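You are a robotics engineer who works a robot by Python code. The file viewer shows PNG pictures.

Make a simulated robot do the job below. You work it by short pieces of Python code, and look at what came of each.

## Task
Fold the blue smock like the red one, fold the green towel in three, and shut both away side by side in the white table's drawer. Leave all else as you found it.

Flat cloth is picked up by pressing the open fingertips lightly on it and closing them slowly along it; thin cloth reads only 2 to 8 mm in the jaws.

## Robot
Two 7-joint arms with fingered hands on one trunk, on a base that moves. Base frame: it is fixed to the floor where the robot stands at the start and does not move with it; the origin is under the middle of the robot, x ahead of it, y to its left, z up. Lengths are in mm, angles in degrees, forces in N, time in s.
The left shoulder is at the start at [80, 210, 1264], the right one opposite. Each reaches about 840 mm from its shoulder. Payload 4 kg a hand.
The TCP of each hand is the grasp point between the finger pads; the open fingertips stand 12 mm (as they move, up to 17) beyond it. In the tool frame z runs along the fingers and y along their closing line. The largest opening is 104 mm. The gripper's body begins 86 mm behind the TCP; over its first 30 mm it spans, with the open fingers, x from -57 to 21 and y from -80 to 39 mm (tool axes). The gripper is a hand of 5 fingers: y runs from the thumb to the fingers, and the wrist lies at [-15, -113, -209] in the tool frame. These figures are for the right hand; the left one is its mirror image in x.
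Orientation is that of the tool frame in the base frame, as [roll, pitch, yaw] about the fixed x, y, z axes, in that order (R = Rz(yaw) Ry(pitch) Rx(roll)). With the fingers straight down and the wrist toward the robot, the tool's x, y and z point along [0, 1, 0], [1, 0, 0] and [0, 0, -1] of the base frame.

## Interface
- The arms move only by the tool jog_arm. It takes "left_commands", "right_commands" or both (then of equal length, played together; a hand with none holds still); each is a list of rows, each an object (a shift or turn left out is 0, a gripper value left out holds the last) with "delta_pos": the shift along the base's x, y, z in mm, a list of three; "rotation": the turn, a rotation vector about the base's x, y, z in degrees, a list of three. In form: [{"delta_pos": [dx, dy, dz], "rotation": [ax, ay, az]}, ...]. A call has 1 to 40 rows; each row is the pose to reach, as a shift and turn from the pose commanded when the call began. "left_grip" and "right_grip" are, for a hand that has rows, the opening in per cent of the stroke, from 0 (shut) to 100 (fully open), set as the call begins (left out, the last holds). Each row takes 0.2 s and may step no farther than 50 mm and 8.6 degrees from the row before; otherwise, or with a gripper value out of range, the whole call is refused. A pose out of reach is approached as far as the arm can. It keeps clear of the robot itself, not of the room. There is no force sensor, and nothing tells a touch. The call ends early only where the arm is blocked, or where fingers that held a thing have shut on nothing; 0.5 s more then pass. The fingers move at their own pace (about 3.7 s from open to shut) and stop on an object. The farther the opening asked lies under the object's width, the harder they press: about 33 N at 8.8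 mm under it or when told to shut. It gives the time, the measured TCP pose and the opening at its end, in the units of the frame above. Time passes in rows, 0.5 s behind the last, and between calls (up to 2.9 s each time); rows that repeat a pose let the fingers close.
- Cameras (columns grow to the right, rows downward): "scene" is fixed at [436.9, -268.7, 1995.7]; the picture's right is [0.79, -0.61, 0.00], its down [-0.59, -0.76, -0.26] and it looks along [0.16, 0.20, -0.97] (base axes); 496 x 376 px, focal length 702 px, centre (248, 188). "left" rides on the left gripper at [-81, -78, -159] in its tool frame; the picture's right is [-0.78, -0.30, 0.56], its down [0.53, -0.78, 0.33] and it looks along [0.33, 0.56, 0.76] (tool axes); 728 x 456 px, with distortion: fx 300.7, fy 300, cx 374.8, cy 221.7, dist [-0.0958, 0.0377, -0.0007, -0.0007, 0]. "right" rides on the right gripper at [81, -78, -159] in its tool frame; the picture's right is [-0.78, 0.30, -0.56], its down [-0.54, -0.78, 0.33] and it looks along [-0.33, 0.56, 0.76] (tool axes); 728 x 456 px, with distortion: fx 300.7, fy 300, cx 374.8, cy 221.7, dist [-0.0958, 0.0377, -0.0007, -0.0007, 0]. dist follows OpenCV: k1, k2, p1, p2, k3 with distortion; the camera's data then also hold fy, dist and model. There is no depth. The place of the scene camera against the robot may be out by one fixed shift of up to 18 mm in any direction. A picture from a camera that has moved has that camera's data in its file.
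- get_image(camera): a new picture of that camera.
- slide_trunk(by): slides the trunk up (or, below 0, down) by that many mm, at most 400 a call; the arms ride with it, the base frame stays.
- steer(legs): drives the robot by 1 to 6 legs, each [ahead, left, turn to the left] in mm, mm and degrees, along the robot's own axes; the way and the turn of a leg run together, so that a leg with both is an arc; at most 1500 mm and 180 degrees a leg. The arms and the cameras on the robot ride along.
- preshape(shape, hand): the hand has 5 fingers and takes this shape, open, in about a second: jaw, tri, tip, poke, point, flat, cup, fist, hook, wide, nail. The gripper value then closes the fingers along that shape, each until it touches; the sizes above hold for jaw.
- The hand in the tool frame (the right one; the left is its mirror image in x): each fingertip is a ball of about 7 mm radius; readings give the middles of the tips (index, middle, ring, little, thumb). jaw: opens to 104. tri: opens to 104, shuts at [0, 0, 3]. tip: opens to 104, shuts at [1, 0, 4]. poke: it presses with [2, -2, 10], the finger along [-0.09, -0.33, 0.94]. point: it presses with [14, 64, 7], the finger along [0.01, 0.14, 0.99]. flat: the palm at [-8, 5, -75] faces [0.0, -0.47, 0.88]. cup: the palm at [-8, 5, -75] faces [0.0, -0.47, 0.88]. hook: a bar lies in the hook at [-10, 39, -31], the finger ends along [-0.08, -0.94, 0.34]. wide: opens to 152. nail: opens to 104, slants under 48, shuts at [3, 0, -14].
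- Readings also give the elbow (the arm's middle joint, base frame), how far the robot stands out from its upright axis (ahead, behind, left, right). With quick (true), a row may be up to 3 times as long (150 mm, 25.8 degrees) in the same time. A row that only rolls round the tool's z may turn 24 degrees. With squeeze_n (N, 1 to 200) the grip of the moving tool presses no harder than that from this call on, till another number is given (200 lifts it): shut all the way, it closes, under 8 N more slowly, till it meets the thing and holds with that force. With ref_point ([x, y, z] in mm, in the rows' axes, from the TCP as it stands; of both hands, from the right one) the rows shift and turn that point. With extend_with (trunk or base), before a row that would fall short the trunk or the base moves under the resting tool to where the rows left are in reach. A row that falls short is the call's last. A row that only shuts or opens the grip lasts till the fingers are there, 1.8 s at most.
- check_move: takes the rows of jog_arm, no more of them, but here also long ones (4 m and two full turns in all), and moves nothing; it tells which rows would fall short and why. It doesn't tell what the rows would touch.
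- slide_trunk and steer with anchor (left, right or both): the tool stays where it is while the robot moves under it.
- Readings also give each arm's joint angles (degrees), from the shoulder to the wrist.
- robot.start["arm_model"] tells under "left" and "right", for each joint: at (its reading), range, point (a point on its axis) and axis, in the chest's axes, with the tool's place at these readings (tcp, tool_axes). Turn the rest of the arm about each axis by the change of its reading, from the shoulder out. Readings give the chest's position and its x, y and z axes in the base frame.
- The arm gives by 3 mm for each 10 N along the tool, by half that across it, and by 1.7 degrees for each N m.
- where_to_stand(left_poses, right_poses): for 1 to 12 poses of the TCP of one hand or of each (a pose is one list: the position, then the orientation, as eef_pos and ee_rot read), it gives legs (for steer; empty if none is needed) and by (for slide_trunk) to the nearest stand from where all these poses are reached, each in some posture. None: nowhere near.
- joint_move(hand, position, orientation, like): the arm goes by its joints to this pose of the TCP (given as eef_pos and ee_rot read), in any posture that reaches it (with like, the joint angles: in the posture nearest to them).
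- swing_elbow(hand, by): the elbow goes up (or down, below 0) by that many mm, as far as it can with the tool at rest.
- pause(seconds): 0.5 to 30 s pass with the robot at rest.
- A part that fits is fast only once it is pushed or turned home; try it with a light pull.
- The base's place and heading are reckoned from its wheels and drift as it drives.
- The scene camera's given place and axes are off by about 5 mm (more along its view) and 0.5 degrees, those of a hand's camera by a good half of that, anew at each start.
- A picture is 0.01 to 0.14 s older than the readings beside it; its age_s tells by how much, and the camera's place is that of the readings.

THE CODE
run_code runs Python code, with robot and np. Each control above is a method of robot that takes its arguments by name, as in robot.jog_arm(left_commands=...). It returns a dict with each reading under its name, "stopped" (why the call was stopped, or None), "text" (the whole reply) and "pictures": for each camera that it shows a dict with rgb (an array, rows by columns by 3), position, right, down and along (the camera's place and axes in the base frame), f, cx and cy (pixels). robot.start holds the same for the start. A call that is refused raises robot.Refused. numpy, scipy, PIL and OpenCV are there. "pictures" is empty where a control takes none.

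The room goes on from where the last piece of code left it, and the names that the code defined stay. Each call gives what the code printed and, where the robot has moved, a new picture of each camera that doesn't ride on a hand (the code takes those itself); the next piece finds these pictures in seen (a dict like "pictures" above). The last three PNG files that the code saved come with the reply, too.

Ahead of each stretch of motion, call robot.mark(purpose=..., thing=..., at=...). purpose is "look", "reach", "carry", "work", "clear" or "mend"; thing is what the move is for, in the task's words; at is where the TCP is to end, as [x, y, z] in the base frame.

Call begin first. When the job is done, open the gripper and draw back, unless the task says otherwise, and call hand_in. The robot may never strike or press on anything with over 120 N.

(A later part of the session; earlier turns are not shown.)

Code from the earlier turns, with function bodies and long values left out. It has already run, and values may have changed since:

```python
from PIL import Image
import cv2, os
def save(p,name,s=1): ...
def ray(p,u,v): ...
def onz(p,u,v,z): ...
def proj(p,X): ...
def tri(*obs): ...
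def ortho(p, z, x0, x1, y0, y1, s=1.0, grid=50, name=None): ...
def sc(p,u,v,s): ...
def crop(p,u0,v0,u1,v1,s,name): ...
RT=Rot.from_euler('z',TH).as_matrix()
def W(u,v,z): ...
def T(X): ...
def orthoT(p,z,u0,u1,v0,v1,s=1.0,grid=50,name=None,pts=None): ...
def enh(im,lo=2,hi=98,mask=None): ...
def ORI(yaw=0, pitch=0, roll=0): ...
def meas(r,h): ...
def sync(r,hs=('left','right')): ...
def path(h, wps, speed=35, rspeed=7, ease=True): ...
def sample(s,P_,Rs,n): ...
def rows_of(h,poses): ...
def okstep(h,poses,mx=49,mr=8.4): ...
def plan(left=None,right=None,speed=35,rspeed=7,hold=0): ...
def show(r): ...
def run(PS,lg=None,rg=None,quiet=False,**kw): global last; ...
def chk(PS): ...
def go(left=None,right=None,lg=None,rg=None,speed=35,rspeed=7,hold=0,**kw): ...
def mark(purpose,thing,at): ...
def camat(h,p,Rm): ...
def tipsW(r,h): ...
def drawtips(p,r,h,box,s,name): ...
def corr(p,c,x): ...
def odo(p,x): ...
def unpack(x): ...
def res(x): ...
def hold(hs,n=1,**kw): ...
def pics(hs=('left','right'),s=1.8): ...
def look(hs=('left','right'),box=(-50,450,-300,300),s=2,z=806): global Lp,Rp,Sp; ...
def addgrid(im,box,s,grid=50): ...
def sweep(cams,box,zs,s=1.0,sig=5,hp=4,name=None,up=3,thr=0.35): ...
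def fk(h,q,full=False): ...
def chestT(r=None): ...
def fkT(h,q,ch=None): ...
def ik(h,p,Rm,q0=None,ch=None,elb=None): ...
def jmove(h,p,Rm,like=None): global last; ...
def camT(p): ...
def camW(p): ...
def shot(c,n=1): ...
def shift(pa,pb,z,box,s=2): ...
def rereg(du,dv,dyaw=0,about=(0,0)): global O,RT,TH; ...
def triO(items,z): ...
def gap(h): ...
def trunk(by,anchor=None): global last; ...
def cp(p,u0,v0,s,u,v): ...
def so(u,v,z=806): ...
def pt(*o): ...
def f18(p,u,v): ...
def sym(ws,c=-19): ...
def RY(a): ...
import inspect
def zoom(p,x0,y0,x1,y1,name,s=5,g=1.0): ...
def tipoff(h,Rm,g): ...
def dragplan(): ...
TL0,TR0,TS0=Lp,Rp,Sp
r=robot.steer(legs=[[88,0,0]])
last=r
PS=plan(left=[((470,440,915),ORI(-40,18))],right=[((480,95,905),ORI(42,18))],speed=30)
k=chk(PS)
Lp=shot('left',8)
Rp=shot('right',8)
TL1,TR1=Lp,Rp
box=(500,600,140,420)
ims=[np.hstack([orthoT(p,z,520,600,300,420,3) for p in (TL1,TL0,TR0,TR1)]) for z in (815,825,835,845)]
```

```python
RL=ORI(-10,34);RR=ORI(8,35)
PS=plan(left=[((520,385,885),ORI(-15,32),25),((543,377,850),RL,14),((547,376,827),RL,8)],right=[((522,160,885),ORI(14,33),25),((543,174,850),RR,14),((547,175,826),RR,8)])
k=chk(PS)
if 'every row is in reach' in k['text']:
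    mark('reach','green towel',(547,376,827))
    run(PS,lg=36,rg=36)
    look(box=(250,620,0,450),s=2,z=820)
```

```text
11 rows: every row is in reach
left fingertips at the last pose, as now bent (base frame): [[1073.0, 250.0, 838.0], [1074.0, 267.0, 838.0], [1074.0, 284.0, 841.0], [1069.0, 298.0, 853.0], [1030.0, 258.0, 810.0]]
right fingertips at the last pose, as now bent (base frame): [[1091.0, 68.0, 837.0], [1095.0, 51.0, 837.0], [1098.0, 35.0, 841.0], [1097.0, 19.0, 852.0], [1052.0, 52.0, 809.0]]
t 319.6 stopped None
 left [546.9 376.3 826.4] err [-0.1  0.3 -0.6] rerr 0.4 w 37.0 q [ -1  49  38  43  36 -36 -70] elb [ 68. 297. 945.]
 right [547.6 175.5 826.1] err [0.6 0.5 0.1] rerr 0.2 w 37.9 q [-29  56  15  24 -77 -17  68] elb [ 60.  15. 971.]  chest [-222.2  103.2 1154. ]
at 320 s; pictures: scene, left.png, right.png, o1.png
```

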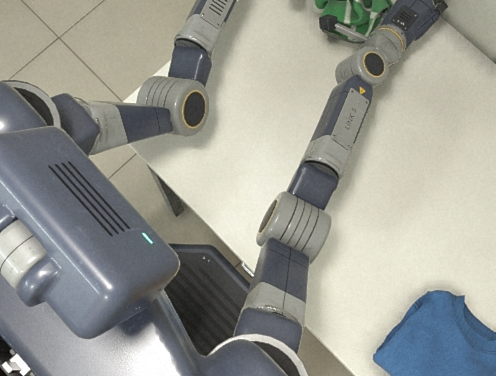

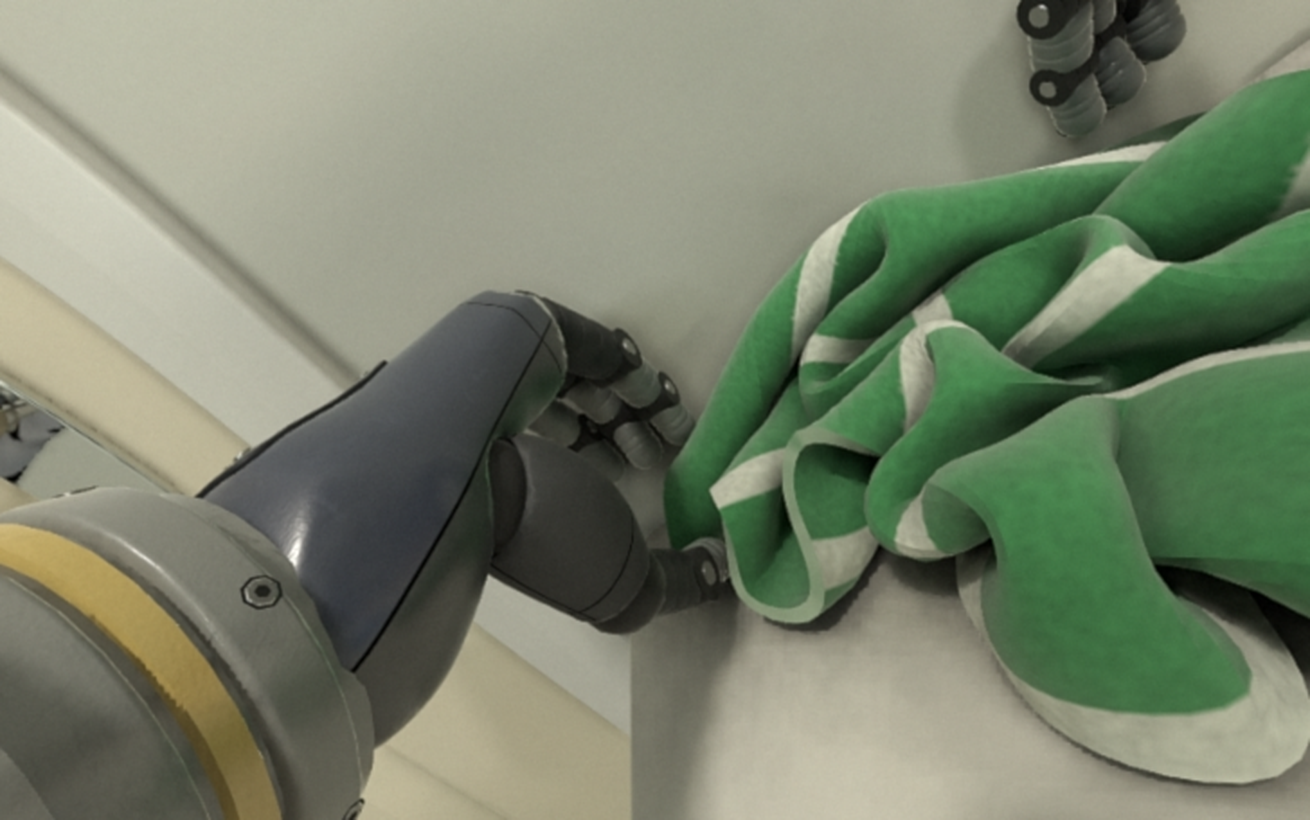

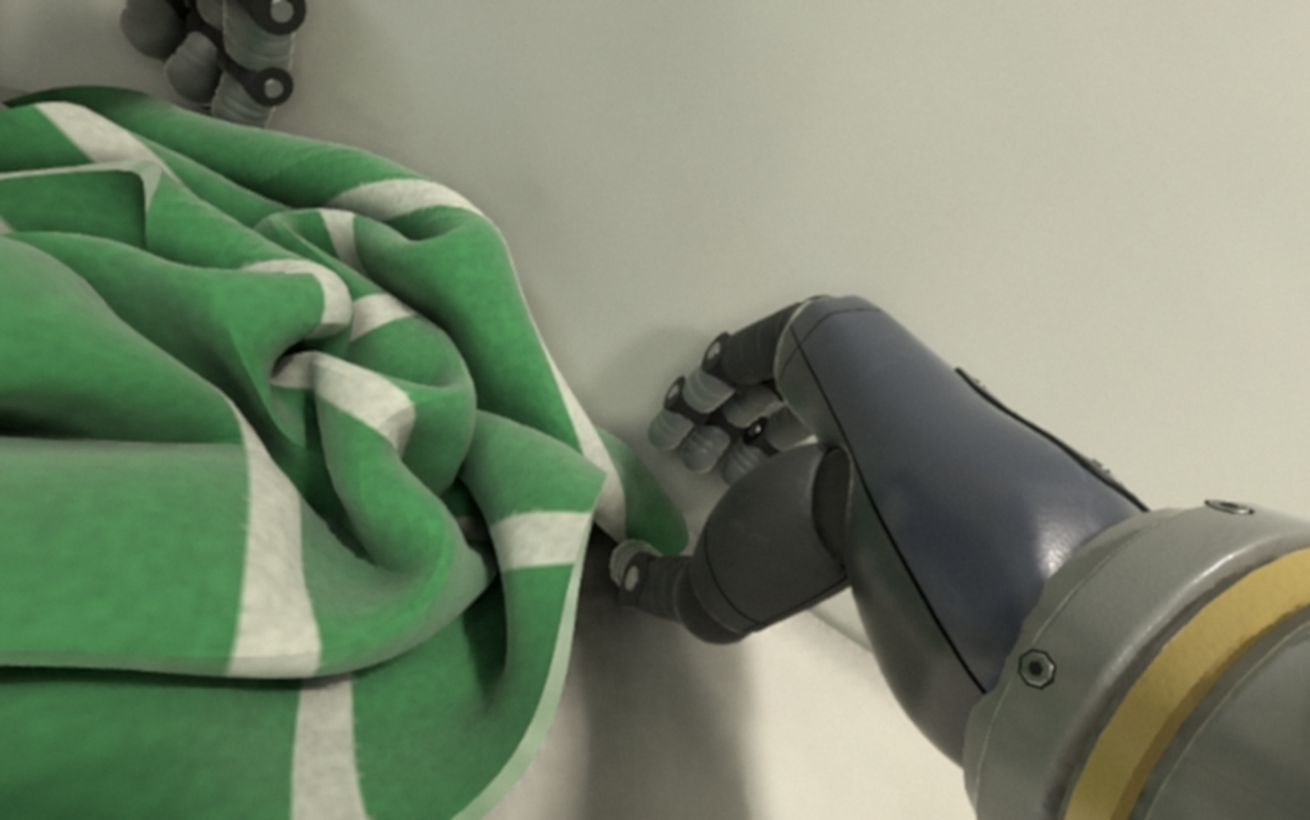

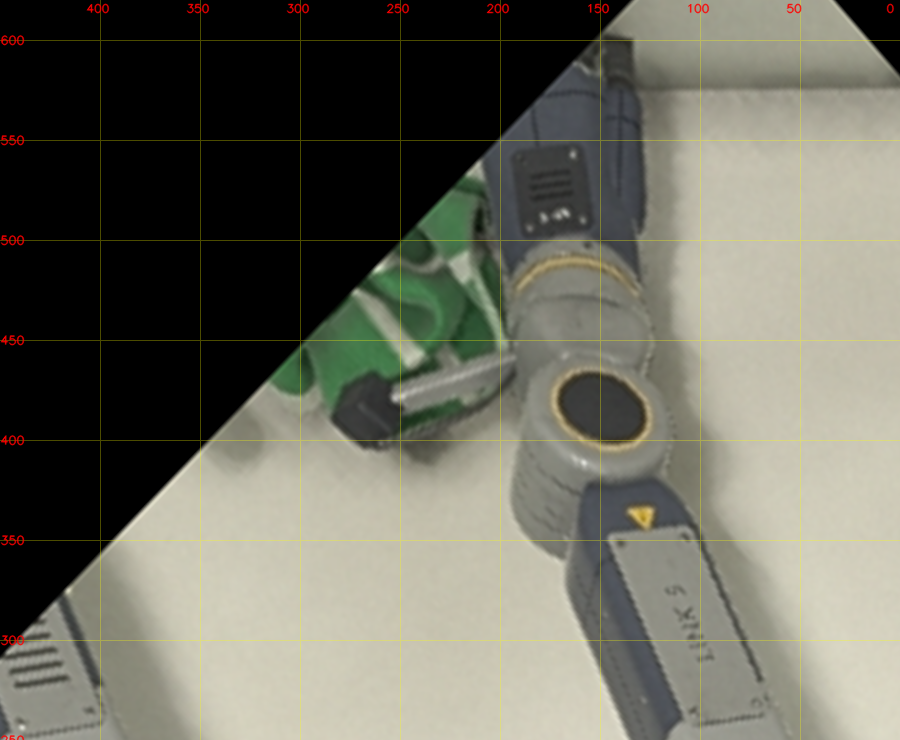

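```python
Rp=shot('right',4);Lp=shot('left',4)
def ray(p,x,y):
    a=onz(p,x,y,0.0);o=np.array(p['position']);d=a-o
    if np.dot(d,p['along'])<0: d=-d
    return T(o),RT.T@(d/np.linalg.norm(d))
P,Rm=meas(last,'right')
for nm,x,y,xt in (('tip',668,432,6),('DIP',672,402,14),('PIP',715,353,15)):
    o,d=ray(Rp,x/1.8,y/1.8);ot=Rm.T@(o-P);dt=Rm.T@d;s=(xt-ot[0])/dt[0];q=ot+s*dt;print(nm,q.round(0),(P+Rm@q).round(0))
pt((Rp,672/1.8,402/1.8),(Lp,1048/1.8,88/1.8));pt((Rp,715/1.8,353/1.8),(Lp,1040/1.8,14/1.8))
box=(500,600,130,230)
ims=[np.hstack([orthoT(p,z,*box,3) for p in (Rp,TR1,TR0,TS0)]) for z in (812,822,832)]
Image.fromarray(np.vstack(ims)).save('h.png')
```

```text
Traceback (most recent call last):
  File "code2", line 13, in onz
    o,d=ray(p,u,v); return o+d*(z-o[2])/d[2]
        ~~~^^^^^^^
  File "code119", line 3, in ray
    a=onz(p,x,y,0.0);o=np.array(p['position']);d=a-o
  File "code2", line 13, in onz
    o,d=ray(p,u,v); return o+d*(z-o[2])/d[2]
        ~~~^^^^^^^
  File "code119", line 3, in ray
    a=onz(p,x,y,0.0);o=np.array(p['position']);d=a-o
RecursionError: maximum recursion depth exceeded
at 320 s; pictures: none, as the robot has not moved
```

```python
import linecache
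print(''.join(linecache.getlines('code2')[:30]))
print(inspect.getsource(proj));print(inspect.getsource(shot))
```

```text
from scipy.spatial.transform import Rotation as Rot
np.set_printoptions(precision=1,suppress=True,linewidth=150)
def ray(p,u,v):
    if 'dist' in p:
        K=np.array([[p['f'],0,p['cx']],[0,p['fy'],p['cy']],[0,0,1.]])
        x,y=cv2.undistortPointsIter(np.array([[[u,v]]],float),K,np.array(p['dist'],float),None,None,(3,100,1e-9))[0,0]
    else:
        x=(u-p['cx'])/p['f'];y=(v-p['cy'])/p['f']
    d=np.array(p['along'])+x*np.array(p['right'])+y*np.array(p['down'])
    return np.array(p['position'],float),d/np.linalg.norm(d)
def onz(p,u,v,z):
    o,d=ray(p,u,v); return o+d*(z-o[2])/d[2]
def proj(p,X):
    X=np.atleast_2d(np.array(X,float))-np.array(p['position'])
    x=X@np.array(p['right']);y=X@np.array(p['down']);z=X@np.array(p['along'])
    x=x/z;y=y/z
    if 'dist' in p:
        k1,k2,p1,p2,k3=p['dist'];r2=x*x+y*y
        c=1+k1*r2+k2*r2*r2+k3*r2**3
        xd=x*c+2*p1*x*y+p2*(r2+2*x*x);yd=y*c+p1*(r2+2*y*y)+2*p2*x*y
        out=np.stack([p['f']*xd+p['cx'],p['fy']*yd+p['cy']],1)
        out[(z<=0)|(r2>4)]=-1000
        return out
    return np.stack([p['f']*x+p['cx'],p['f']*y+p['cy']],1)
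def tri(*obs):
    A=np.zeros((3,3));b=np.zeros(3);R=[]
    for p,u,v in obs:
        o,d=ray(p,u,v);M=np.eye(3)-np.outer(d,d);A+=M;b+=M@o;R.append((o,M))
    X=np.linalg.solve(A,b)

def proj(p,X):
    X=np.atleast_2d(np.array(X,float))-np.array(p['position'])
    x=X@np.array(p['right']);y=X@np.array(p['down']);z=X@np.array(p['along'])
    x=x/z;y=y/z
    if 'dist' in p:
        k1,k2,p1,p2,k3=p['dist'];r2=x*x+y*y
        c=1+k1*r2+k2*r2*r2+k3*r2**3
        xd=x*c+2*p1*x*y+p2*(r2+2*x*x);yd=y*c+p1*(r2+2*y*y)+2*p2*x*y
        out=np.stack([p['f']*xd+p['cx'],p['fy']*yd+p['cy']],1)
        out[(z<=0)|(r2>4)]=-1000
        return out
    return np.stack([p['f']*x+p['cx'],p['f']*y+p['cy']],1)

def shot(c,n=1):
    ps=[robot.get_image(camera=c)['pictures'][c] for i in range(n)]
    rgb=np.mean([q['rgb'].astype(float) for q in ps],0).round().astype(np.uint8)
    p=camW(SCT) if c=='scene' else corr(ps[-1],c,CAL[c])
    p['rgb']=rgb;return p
at 320 s; pictures: none, as the robot has not moved
```

```python
exec(''.join(linecache.getlines('code2')[2:10]))
def rayT(p,x,y):
    o,d=ray(p,x,y);return T(o),RT.T@d
P,Rm=meas(last,'right');print(P)
for nm,x,y,xt in (('tip',668,432,6),('DIP',672,402,14),('PIP',715,353,15)):
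    o,d=rayT(Rp,x/1.8,y/1.8);ot=Rm.T@(o-P);dt=Rm.T@d;s=(xt-ot[0])/dt[0];q=ot+s*dt;print(nm,q.round(0),(P+Rm@q).round(0))
pt((Rp,672/1.8,402/1.8),(Lp,1048/1.8,88/1.8));pt((Rp,715/1.8,353/1.8),(Lp,1040/1.8,14/1.8))
box=(500,600,130,230)
ims=[np.hstack([orthoT(p,z,*box,3) for p in (Rp,TR1,TR0,TS0)]) for z in (812,822,832)]
Image.fromarray(np.vstack(ims)).save('h.png')
```

```text
[547.6 175.5 826.1]
Traceback (most recent call last):
  File "code121", line 6, in <module>
    o,d=rayT(Rp,x/1.8,y/1.8);ot=Rm.T@(o-P);dt=Rm.T@d;s=(xt-ot[0])/dt[0];q=ot+s*dt;print(nm,q.round(0),(P+Rm@q).round(0))
        ~~~~^^^^^^^^^^^^^^^^
  File "code121", line 3, in rayT
    o,d=ray(p,x,y);return T(o),RT.T@d
    ^^^
TypeError: cannot unpack non-iterable NoneType object
at 320 s; pictures: none, as the robot has not moved
```

```python
def ray(p,u,v):
    if 'dist' in p:
        K=np.array([[p['f'],0,p['cx']],[0,p['fy'],p['cy']],[0,0,1.]])
        x,y=cv2.undistortPointsIter(np.array([[[u,v]]],float),K,np.array(p['dist'],float),None,None,(3,100,1e-9))[0,0]
    else:
        x=(u-p['cx'])/p['f'];y=(v-p['cy'])/p['f']
    d=np.array(p['along'])+x*np.array(p['right'])+y*np.array(p['down'])
    return np.array(p['position'],float),d/np.linalg.norm(d)
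for nm,x,y,xt in (('tip',668,432,6),('DIP',672,402,14),('PIP',715,353,15)):
    o,d=rayT(Rp,x/1.8,y/1.8);ot=Rm.T@(o-P);dt=Rm.T@d;s_=(xt-ot[0])/dt[0];q=ot+s_*dt;print(nm,q.round(0),(P+Rm@q).round(0))
pt((Rp,672/1.8,402/1.8),(Lp,1048/1.8,88/1.8));pt((Rp,715/1.8,353/1.8),(Lp,1040/1.8,14/1.8))
box=(500,600,130,230)
ims=[np.hstack([orthoT(p,z,*box,3) for p in (Rp,TR1,TR0,TS0)]) for z in (812,822,832)]
Image.fromarray(np.vstack(ims)).save('h.png')
```

```text
tip [ 6. 26.  2.] [569. 185. 839.]
DIP [ 14.  30. -10.] [564. 192. 851.]
PIP [ 15.  41. -32.] [561. 193. 876.]
[571.1 190.7 850.6] [1.8, 1.8]
[558.9 193.1 876.4] [0.3, 0.3]
at 320 s; pictures: h.png
```

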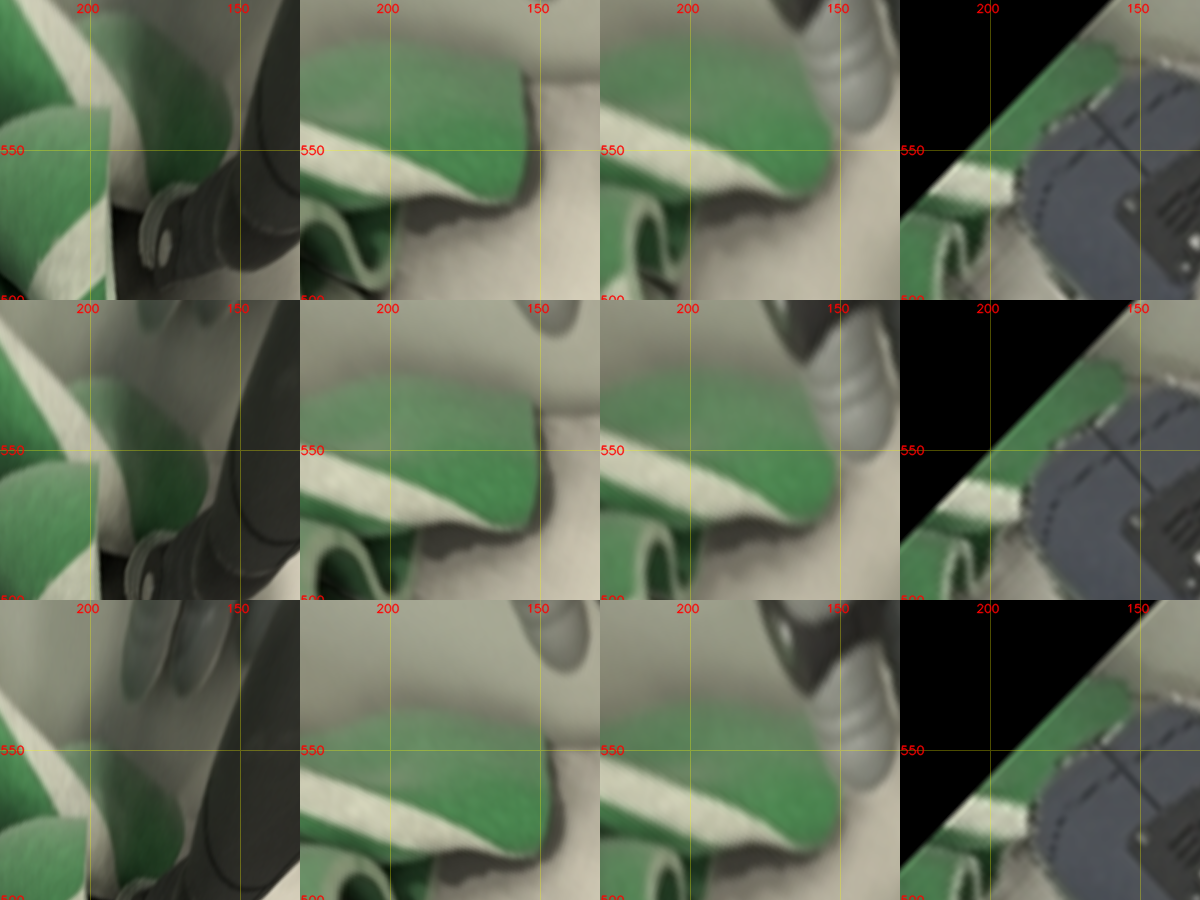

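```python
for pit,z in ((22,820.5),(25,822),(28,823.3)):
    PS=plan(right=[((545,178,z),ORI(10,pit),6)],left=[((546,375,824.5),ORI(-10,29),6)]);k=chk(PS)
    if 'every row is in reach' in k['text']: break
print(pit)
mark('reach','green towel',(545,178,z))
run(PS)
hold(['left','right'],3,lg=0,rg=0,squeeze_n=7);print(gap('left'),gap('right'),last['left_width'],last['right_width'])
look(box=(250,620,0,450),s=2,z=820)
```

```text
2 rows: every row is in reach
left fingertips at the last pose, as now bent (base frame): [[1073.0, 248.0, 834.0], [1074.0, 265.0, 833.0], [1074.0, 282.0, 837.0], [1071.0, 297.0, 848.0], [1028.0, 257.0, 809.0]]
right fingertips at the last pose, as now bent (base frame): [[1091.0, 72.0, 827.0], [1096.0, 56.0, 827.0], [1100.0, 39.0, 831.0], [1101.0, 24.0, 843.0], [1047.0, 53.0, 809.0]]
22
t 320.6 stopped None
 left [545.9 374.5 824.6] err [-0.1 -0.5  0.1] rerr 0.2 w 37.0 q [ -1  51  36  42  26 -38 -61] elb [ 75. 298. 952.]
 right [546.6 178.8 821.9] err [1.6 0.8 1.4] rerr 0.1 w 36.9 q [-28  66  26  14 -51 -23  32] elb [  86.   27. 1016.]  chest [-221.9  103.1 1153.9]
t 323.0 stopped None
 left [545.9 374.8 824.6] err [-0.1 -0.2  0.1] rerr 0.2 w 0.0 q [ -1  51  36  42  26 -38 -61] elb [ 75. 298. 952.]
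 right [545.9 179.1 820.9] err [0.9 1.1 0.4] rerr 0.0 w 0.0 q [-28  66  26  15 -51 -23  32] elb [  85.   27. 1014.]  chest [-221.9  103.4 1153.9]
15.6 20.2 0.0 0.0
at 323 s; pictures: scene, left.png, right.png, o1.png
```

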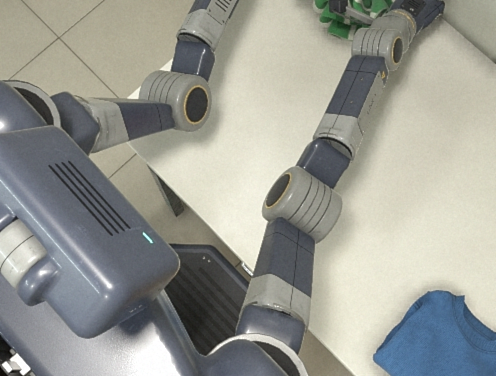

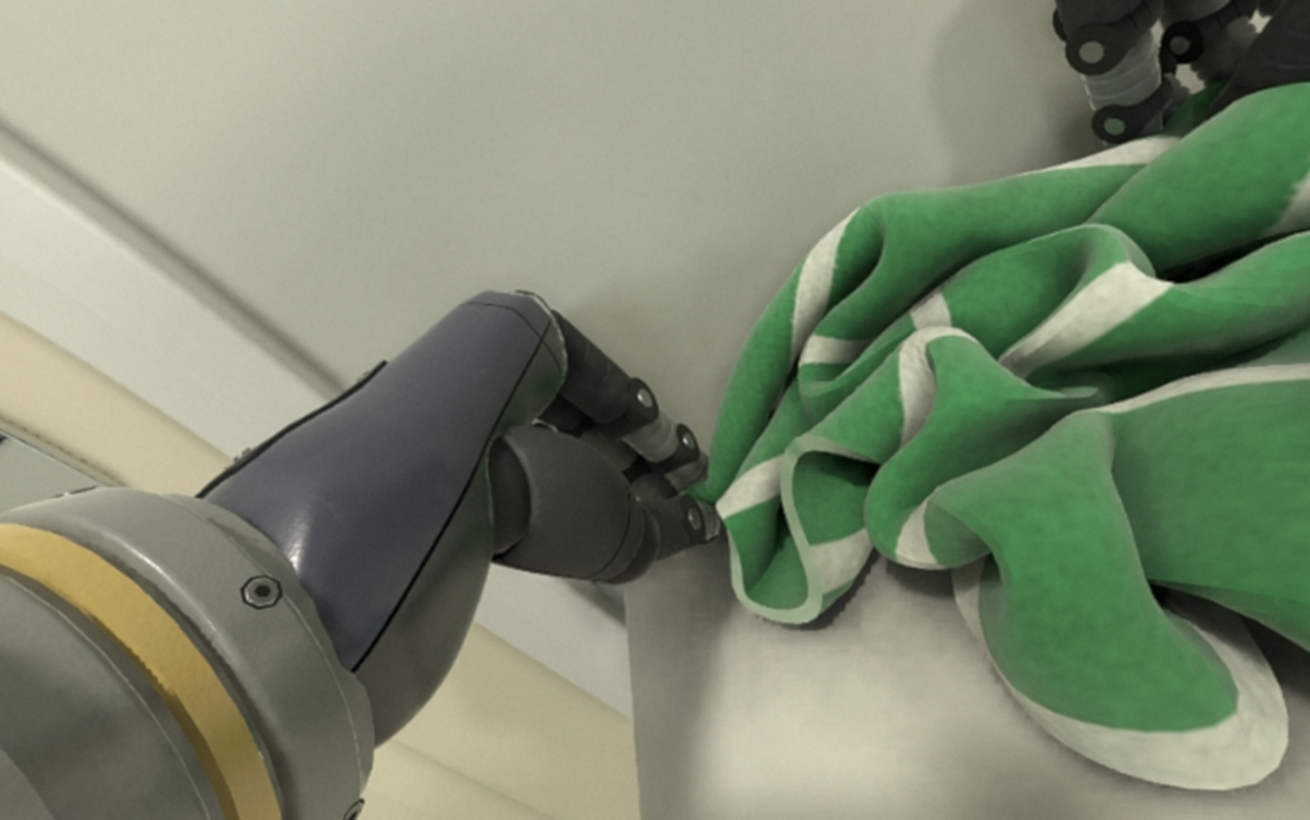

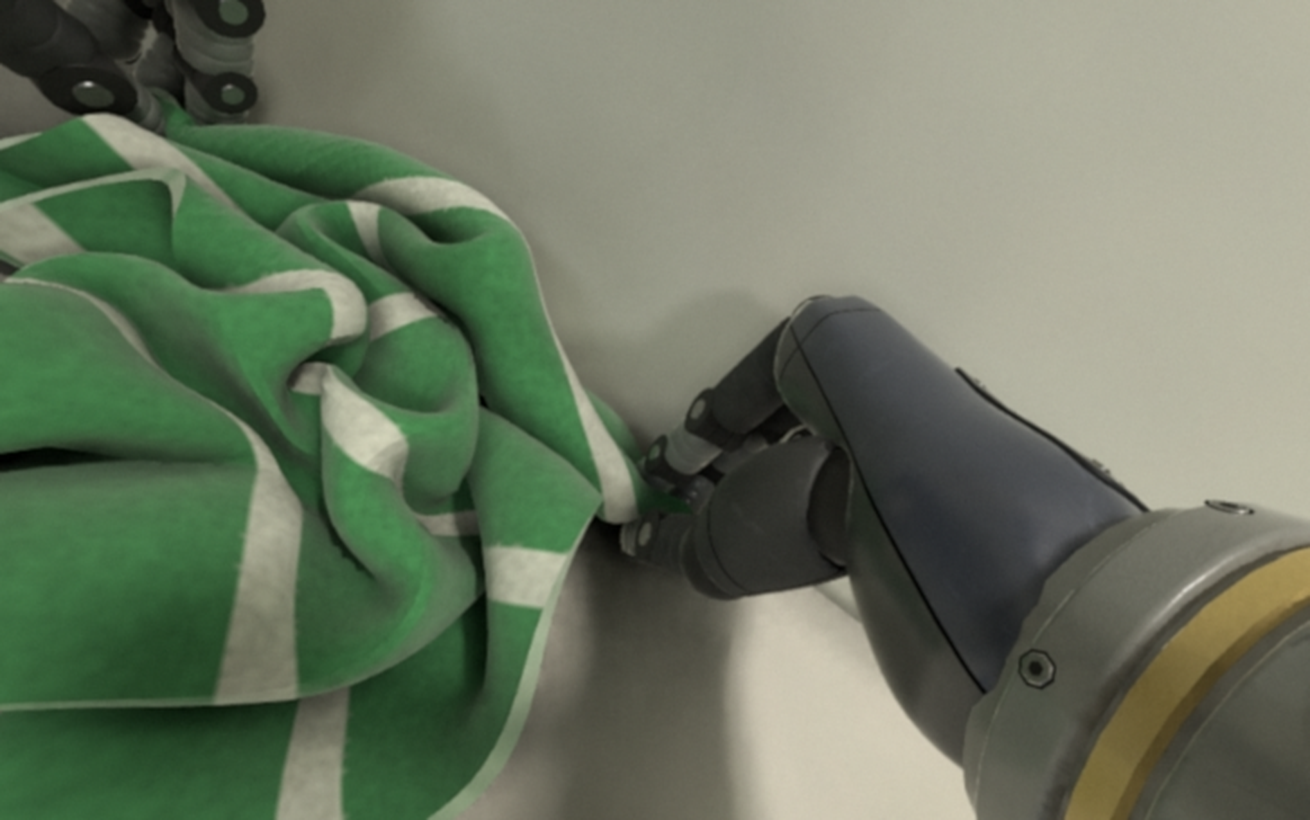

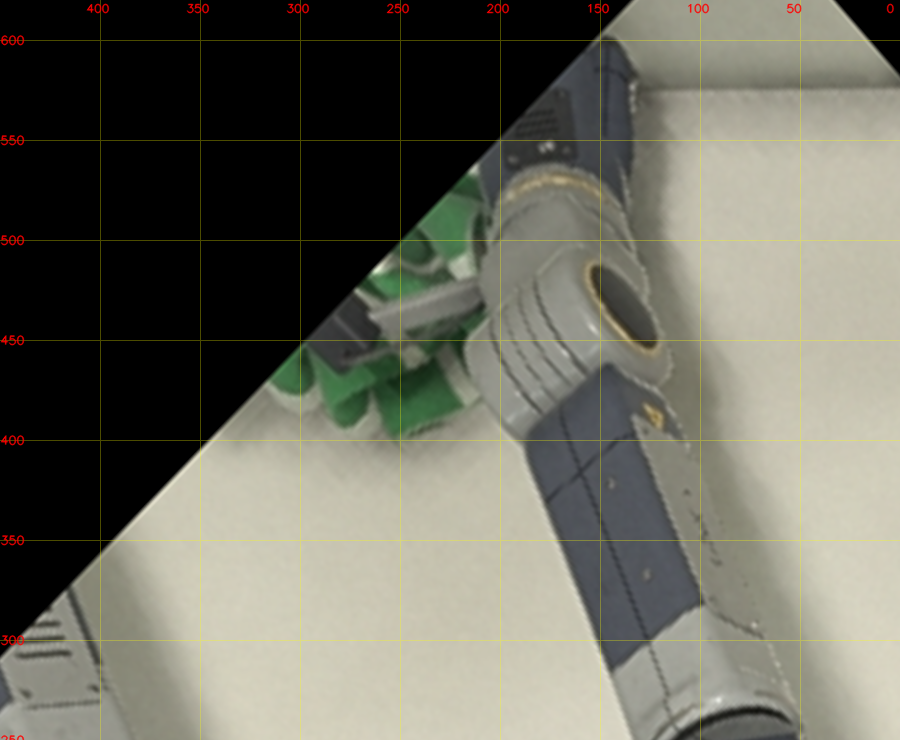

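```python
PS=plan(left=[((535,375,870),ORI(-10,29),16),((480,352,1000),ORI(-14,30),28)],right=[((533,176,868),ORI(10,24),16),((480,137,1000),ORI(14,30),28)]);k=chk(PS)
if 'every row is in reach' in k['text']:
    mark('work','green towel',(480,352,1000))
    run(PS);print(gap('left'),gap('right'))
    look(box=(250,620,0,450),s=2,z=820)
```

```text
9 rows: every row is in reach
left fingertips at the last pose, as now bent (base frame): [[992.0, 219.0, 998.0], [993.0, 236.0, 997.0], [989.0, 254.0, 999.0], [988.0, 269.0, 1011.0], [979.0, 227.0, 991.0]]
right fingertips at the last pose, as now bent (base frame): [[1012.0, 20.0, 999.0], [1018.0, 4.0, 999.0], [1017.0, -15.0, 1000.0], [1018.0, -30.0, 1011.0], [999.0, 7.0, 989.0]]
t 325.9 stopped None
 left [480.  351.7 999.2] err [ 0.  -0.3 -0.8] rerr 0.4 w 0.0 q [ -8  52  34  78  14 -70 -42] elb [ 77. 272. 959.]
 right [ 478.9  135.6 1000.1] err [-1.1 -1.4  0.1] rerr 0.2 w 0.0 q [-40  55  32  72 -20 -52  -9] elb [ 27.  55. 968.]  chest [-221.7  103.1 1153.9]
15.6 20.2
at 326 s; pictures: scene, left.png, right.png, o1.png
```

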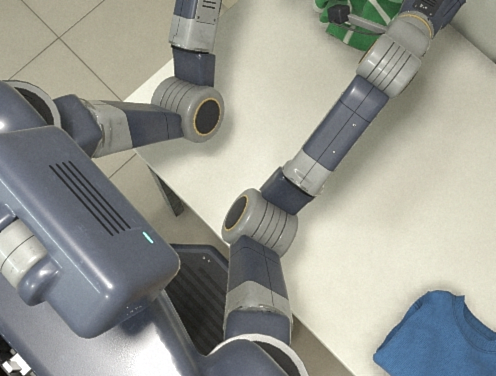

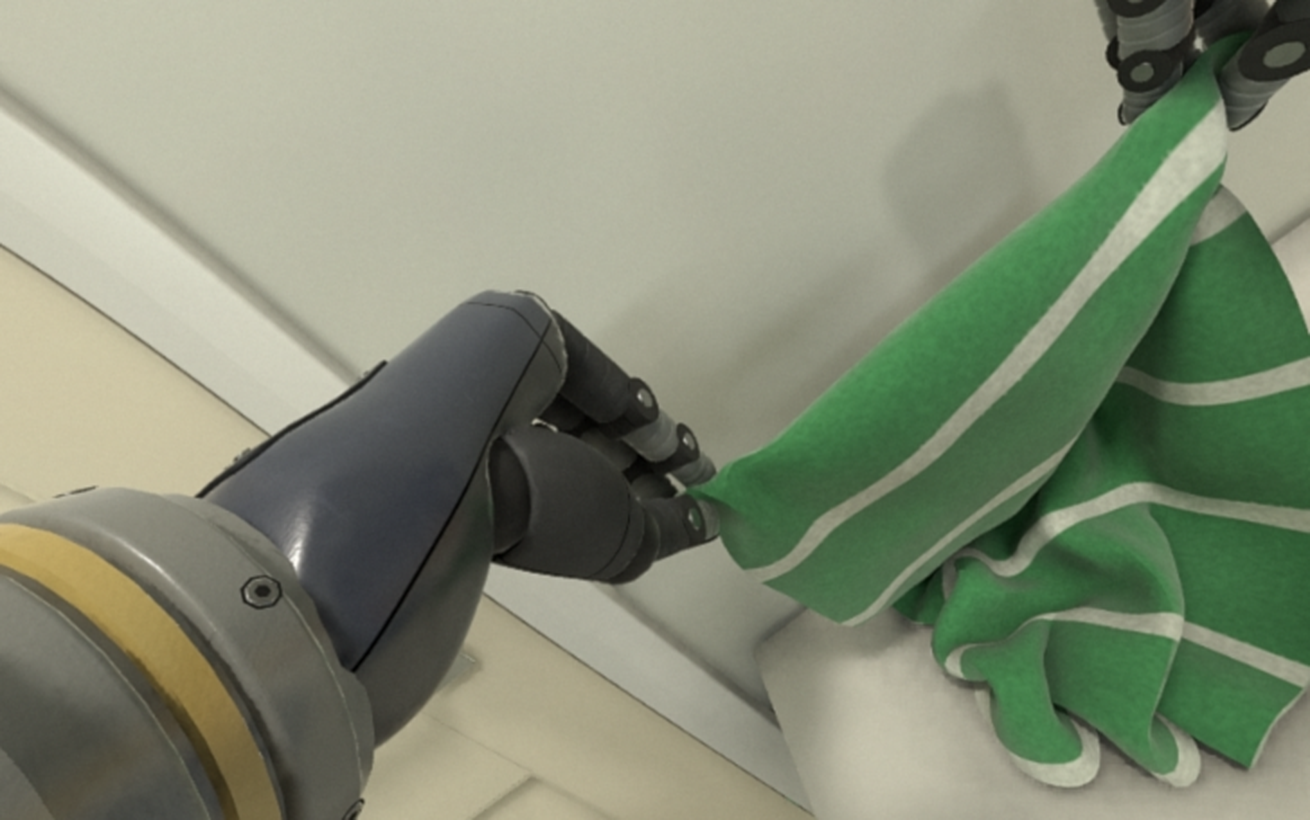

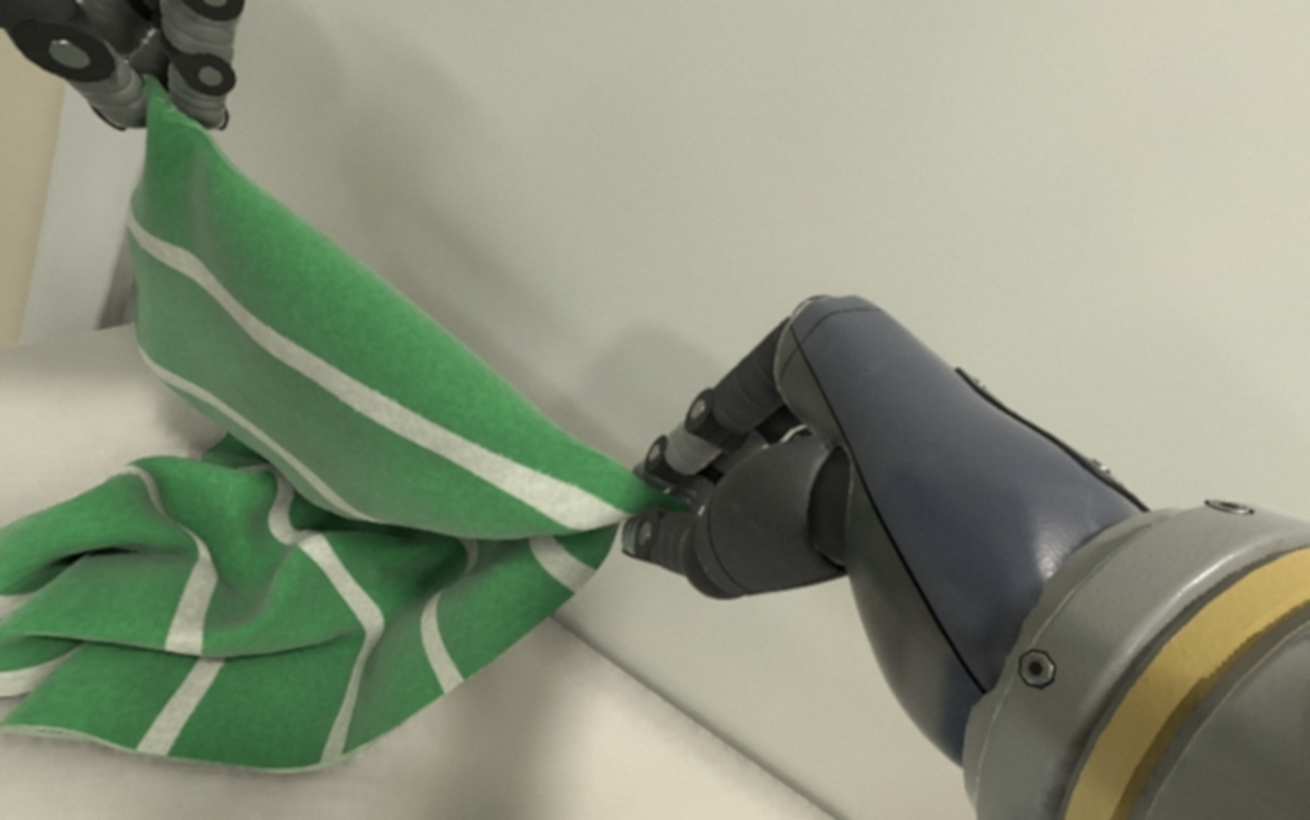

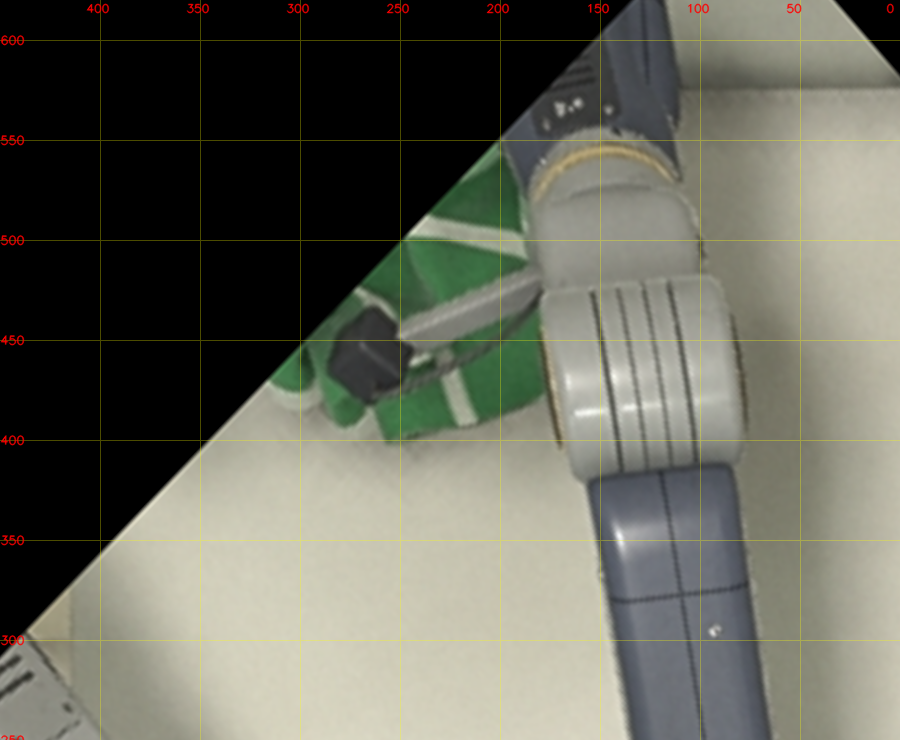

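```python
PS=plan(left=[((440,330,1120),ORI(-16,38),36),((360,270,1270),ORI(-18,50),36),((310,235,1350),ORI(-18,56),30)],right=[((440,112,1120),ORI(16,38),36),((360,52,1270),ORI(18,50),36),((310,17,1350),ORI(18,56),30)]);k=chk(PS)
if 'every row is in reach' in k['text']:
    mark('work','green towel',(310,235,1350))
    run(PS);print(gap('left'),gap('right'))
    look(box=(0,620,-150,450),s=1.5,z=805)
```

```text
12 rows: every row is in reach
left fingertips at the last pose, as now bent (base frame): [[835.0, 83.0, 1351.0], [837.0, 101.0, 1350.0], [835.0, 119.0, 1349.0], [830.0, 136.0, 1358.0], [827.0, 92.0, 1339.0]]
right fingertips at the last pose, as now bent (base frame): [[856.0, -117.0, 1352.0], [863.0, -133.0, 1352.0], [863.0, -152.0, 1350.0], [861.0, -169.0, 1358.0], [849.0, -128.0, 1336.0]]
t 329.0 stopped None
 left [ 311.3  234.5 1350. ] err [ 1.3 -0.5  0. ] rerr 0.1 w 0.0 q [-20  83  20 108   2 -98 -19] elb [ 129.  207. 1100.]
 right [ 310.3   15.5 1350.6] err [ 0.3 -1.5  0.6] rerr 0.3 w 0.0 q [-34  85  23 108 -12 -94 -25] elb [  97.   67. 1109.]  chest [-221.9  102.7 1154.2]
15.2 18.1
at 333 s; pictures: scene, left.png, right.png, o1.png
```

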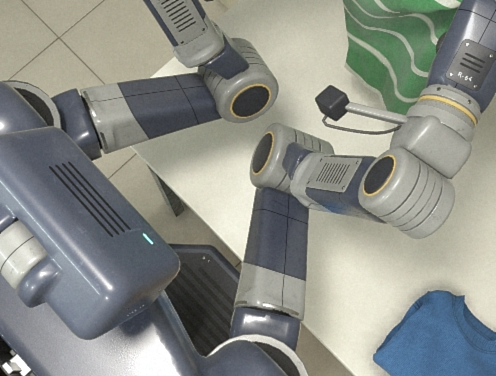

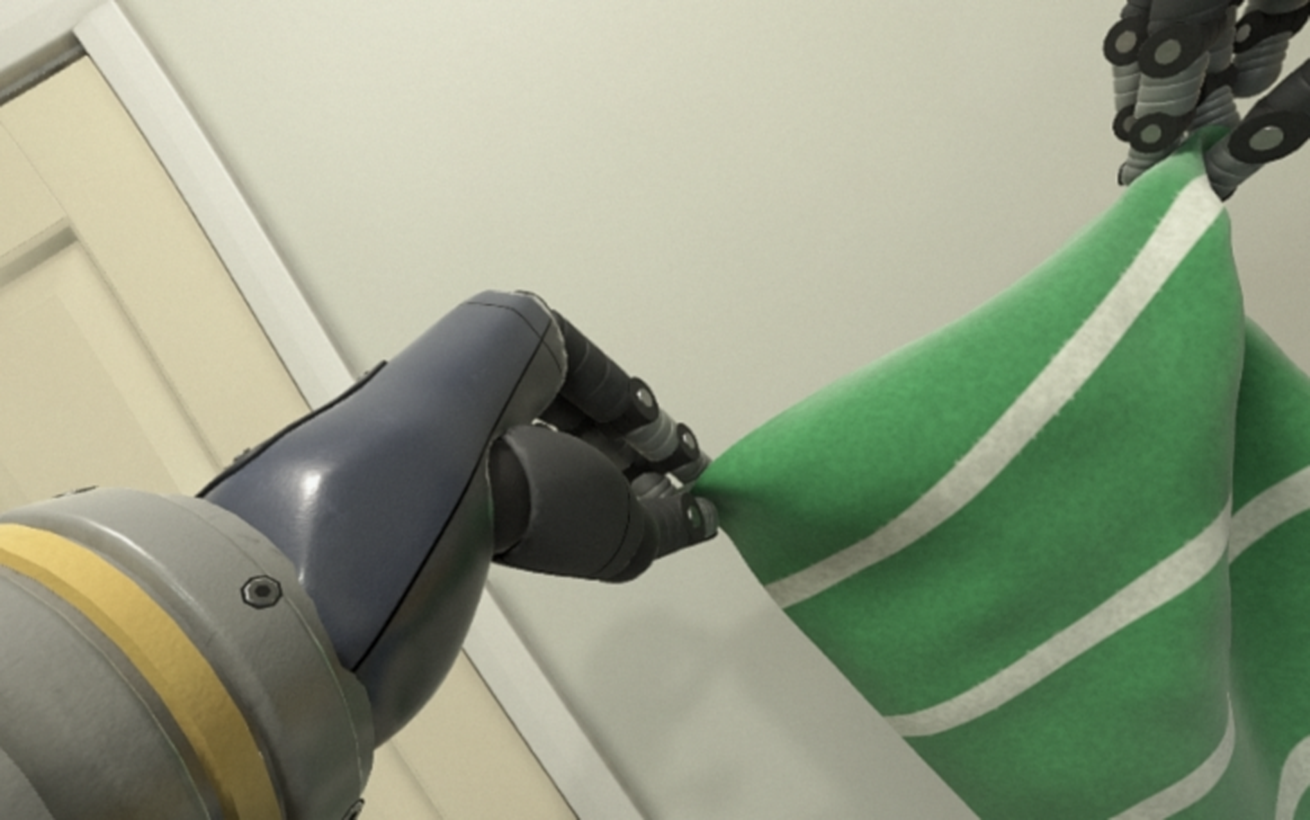

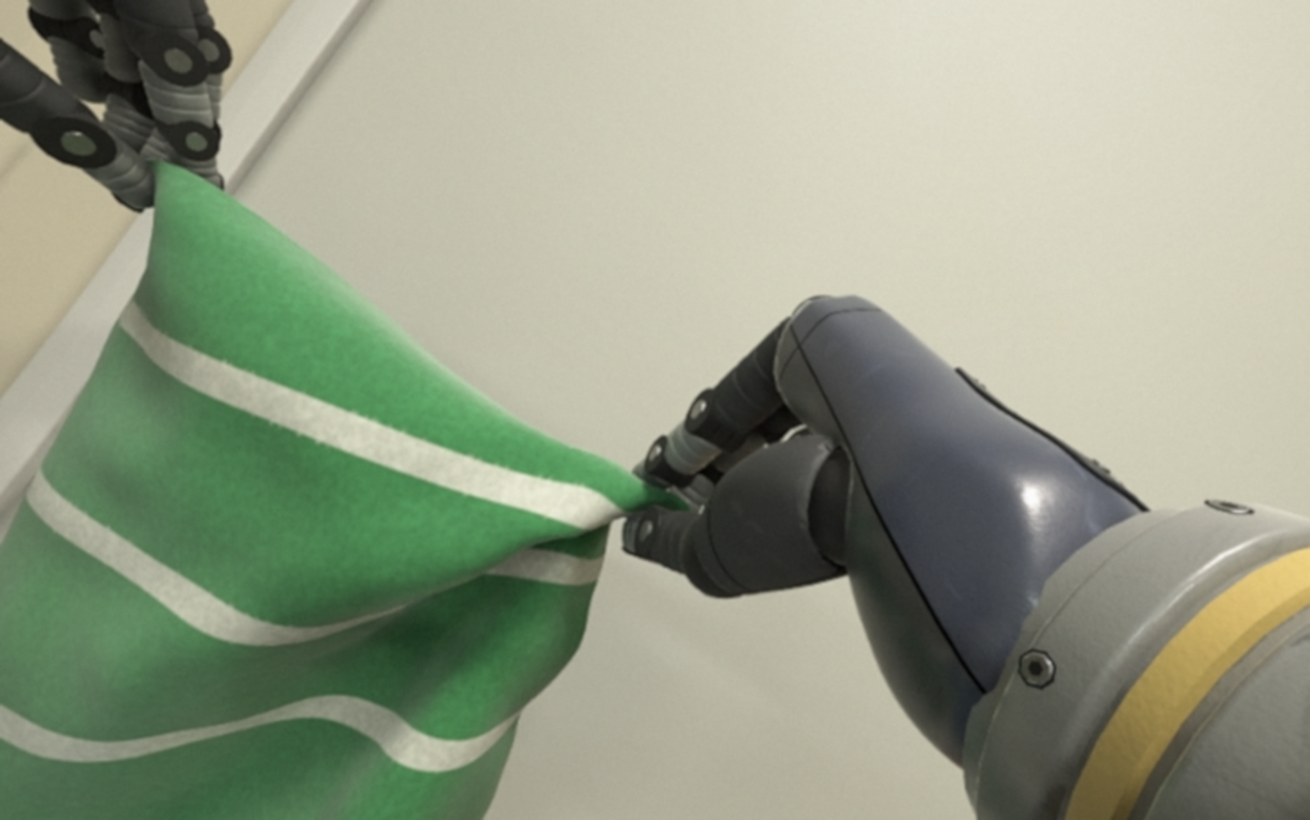

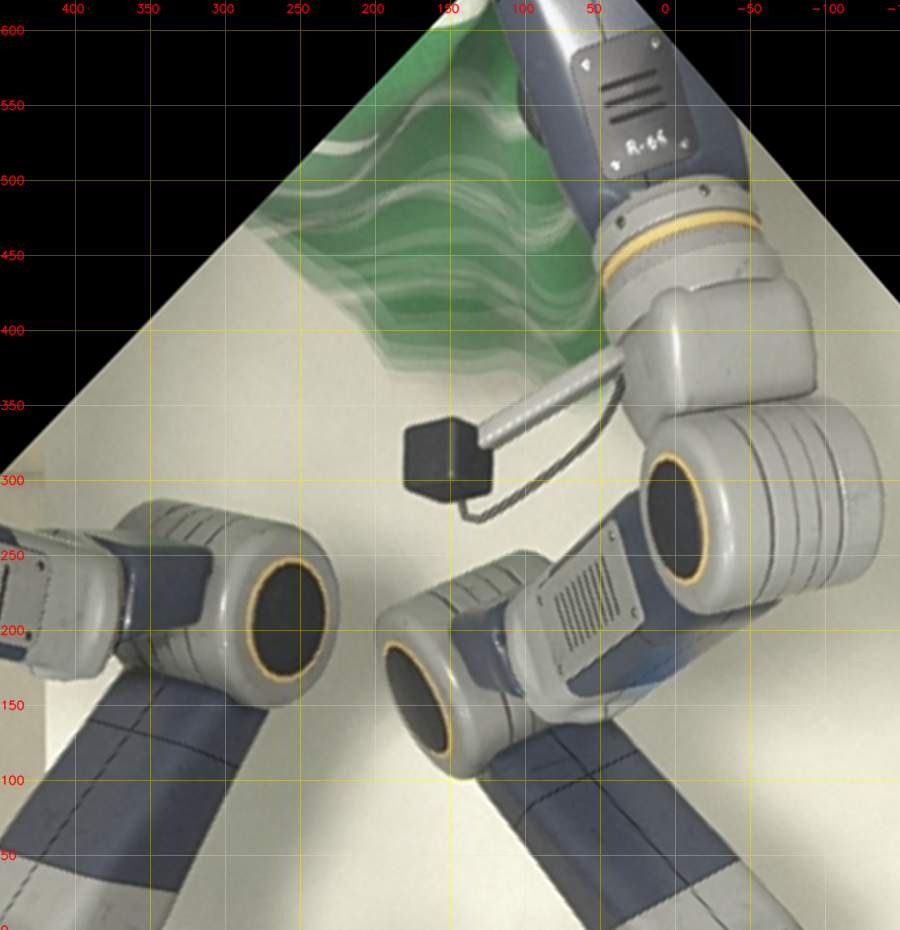

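```python
Sp=shot('scene',1);Lp=shot('left',1);Rp=shot('right',1)
zoom(Sp,300,0,496,160,'a.png',6,0.8);save(Lp,'left.png',1.8);save(Rp,'right.png',1.8)
```

```text
at 333 s; pictures: a.png, left.png, right.png
```

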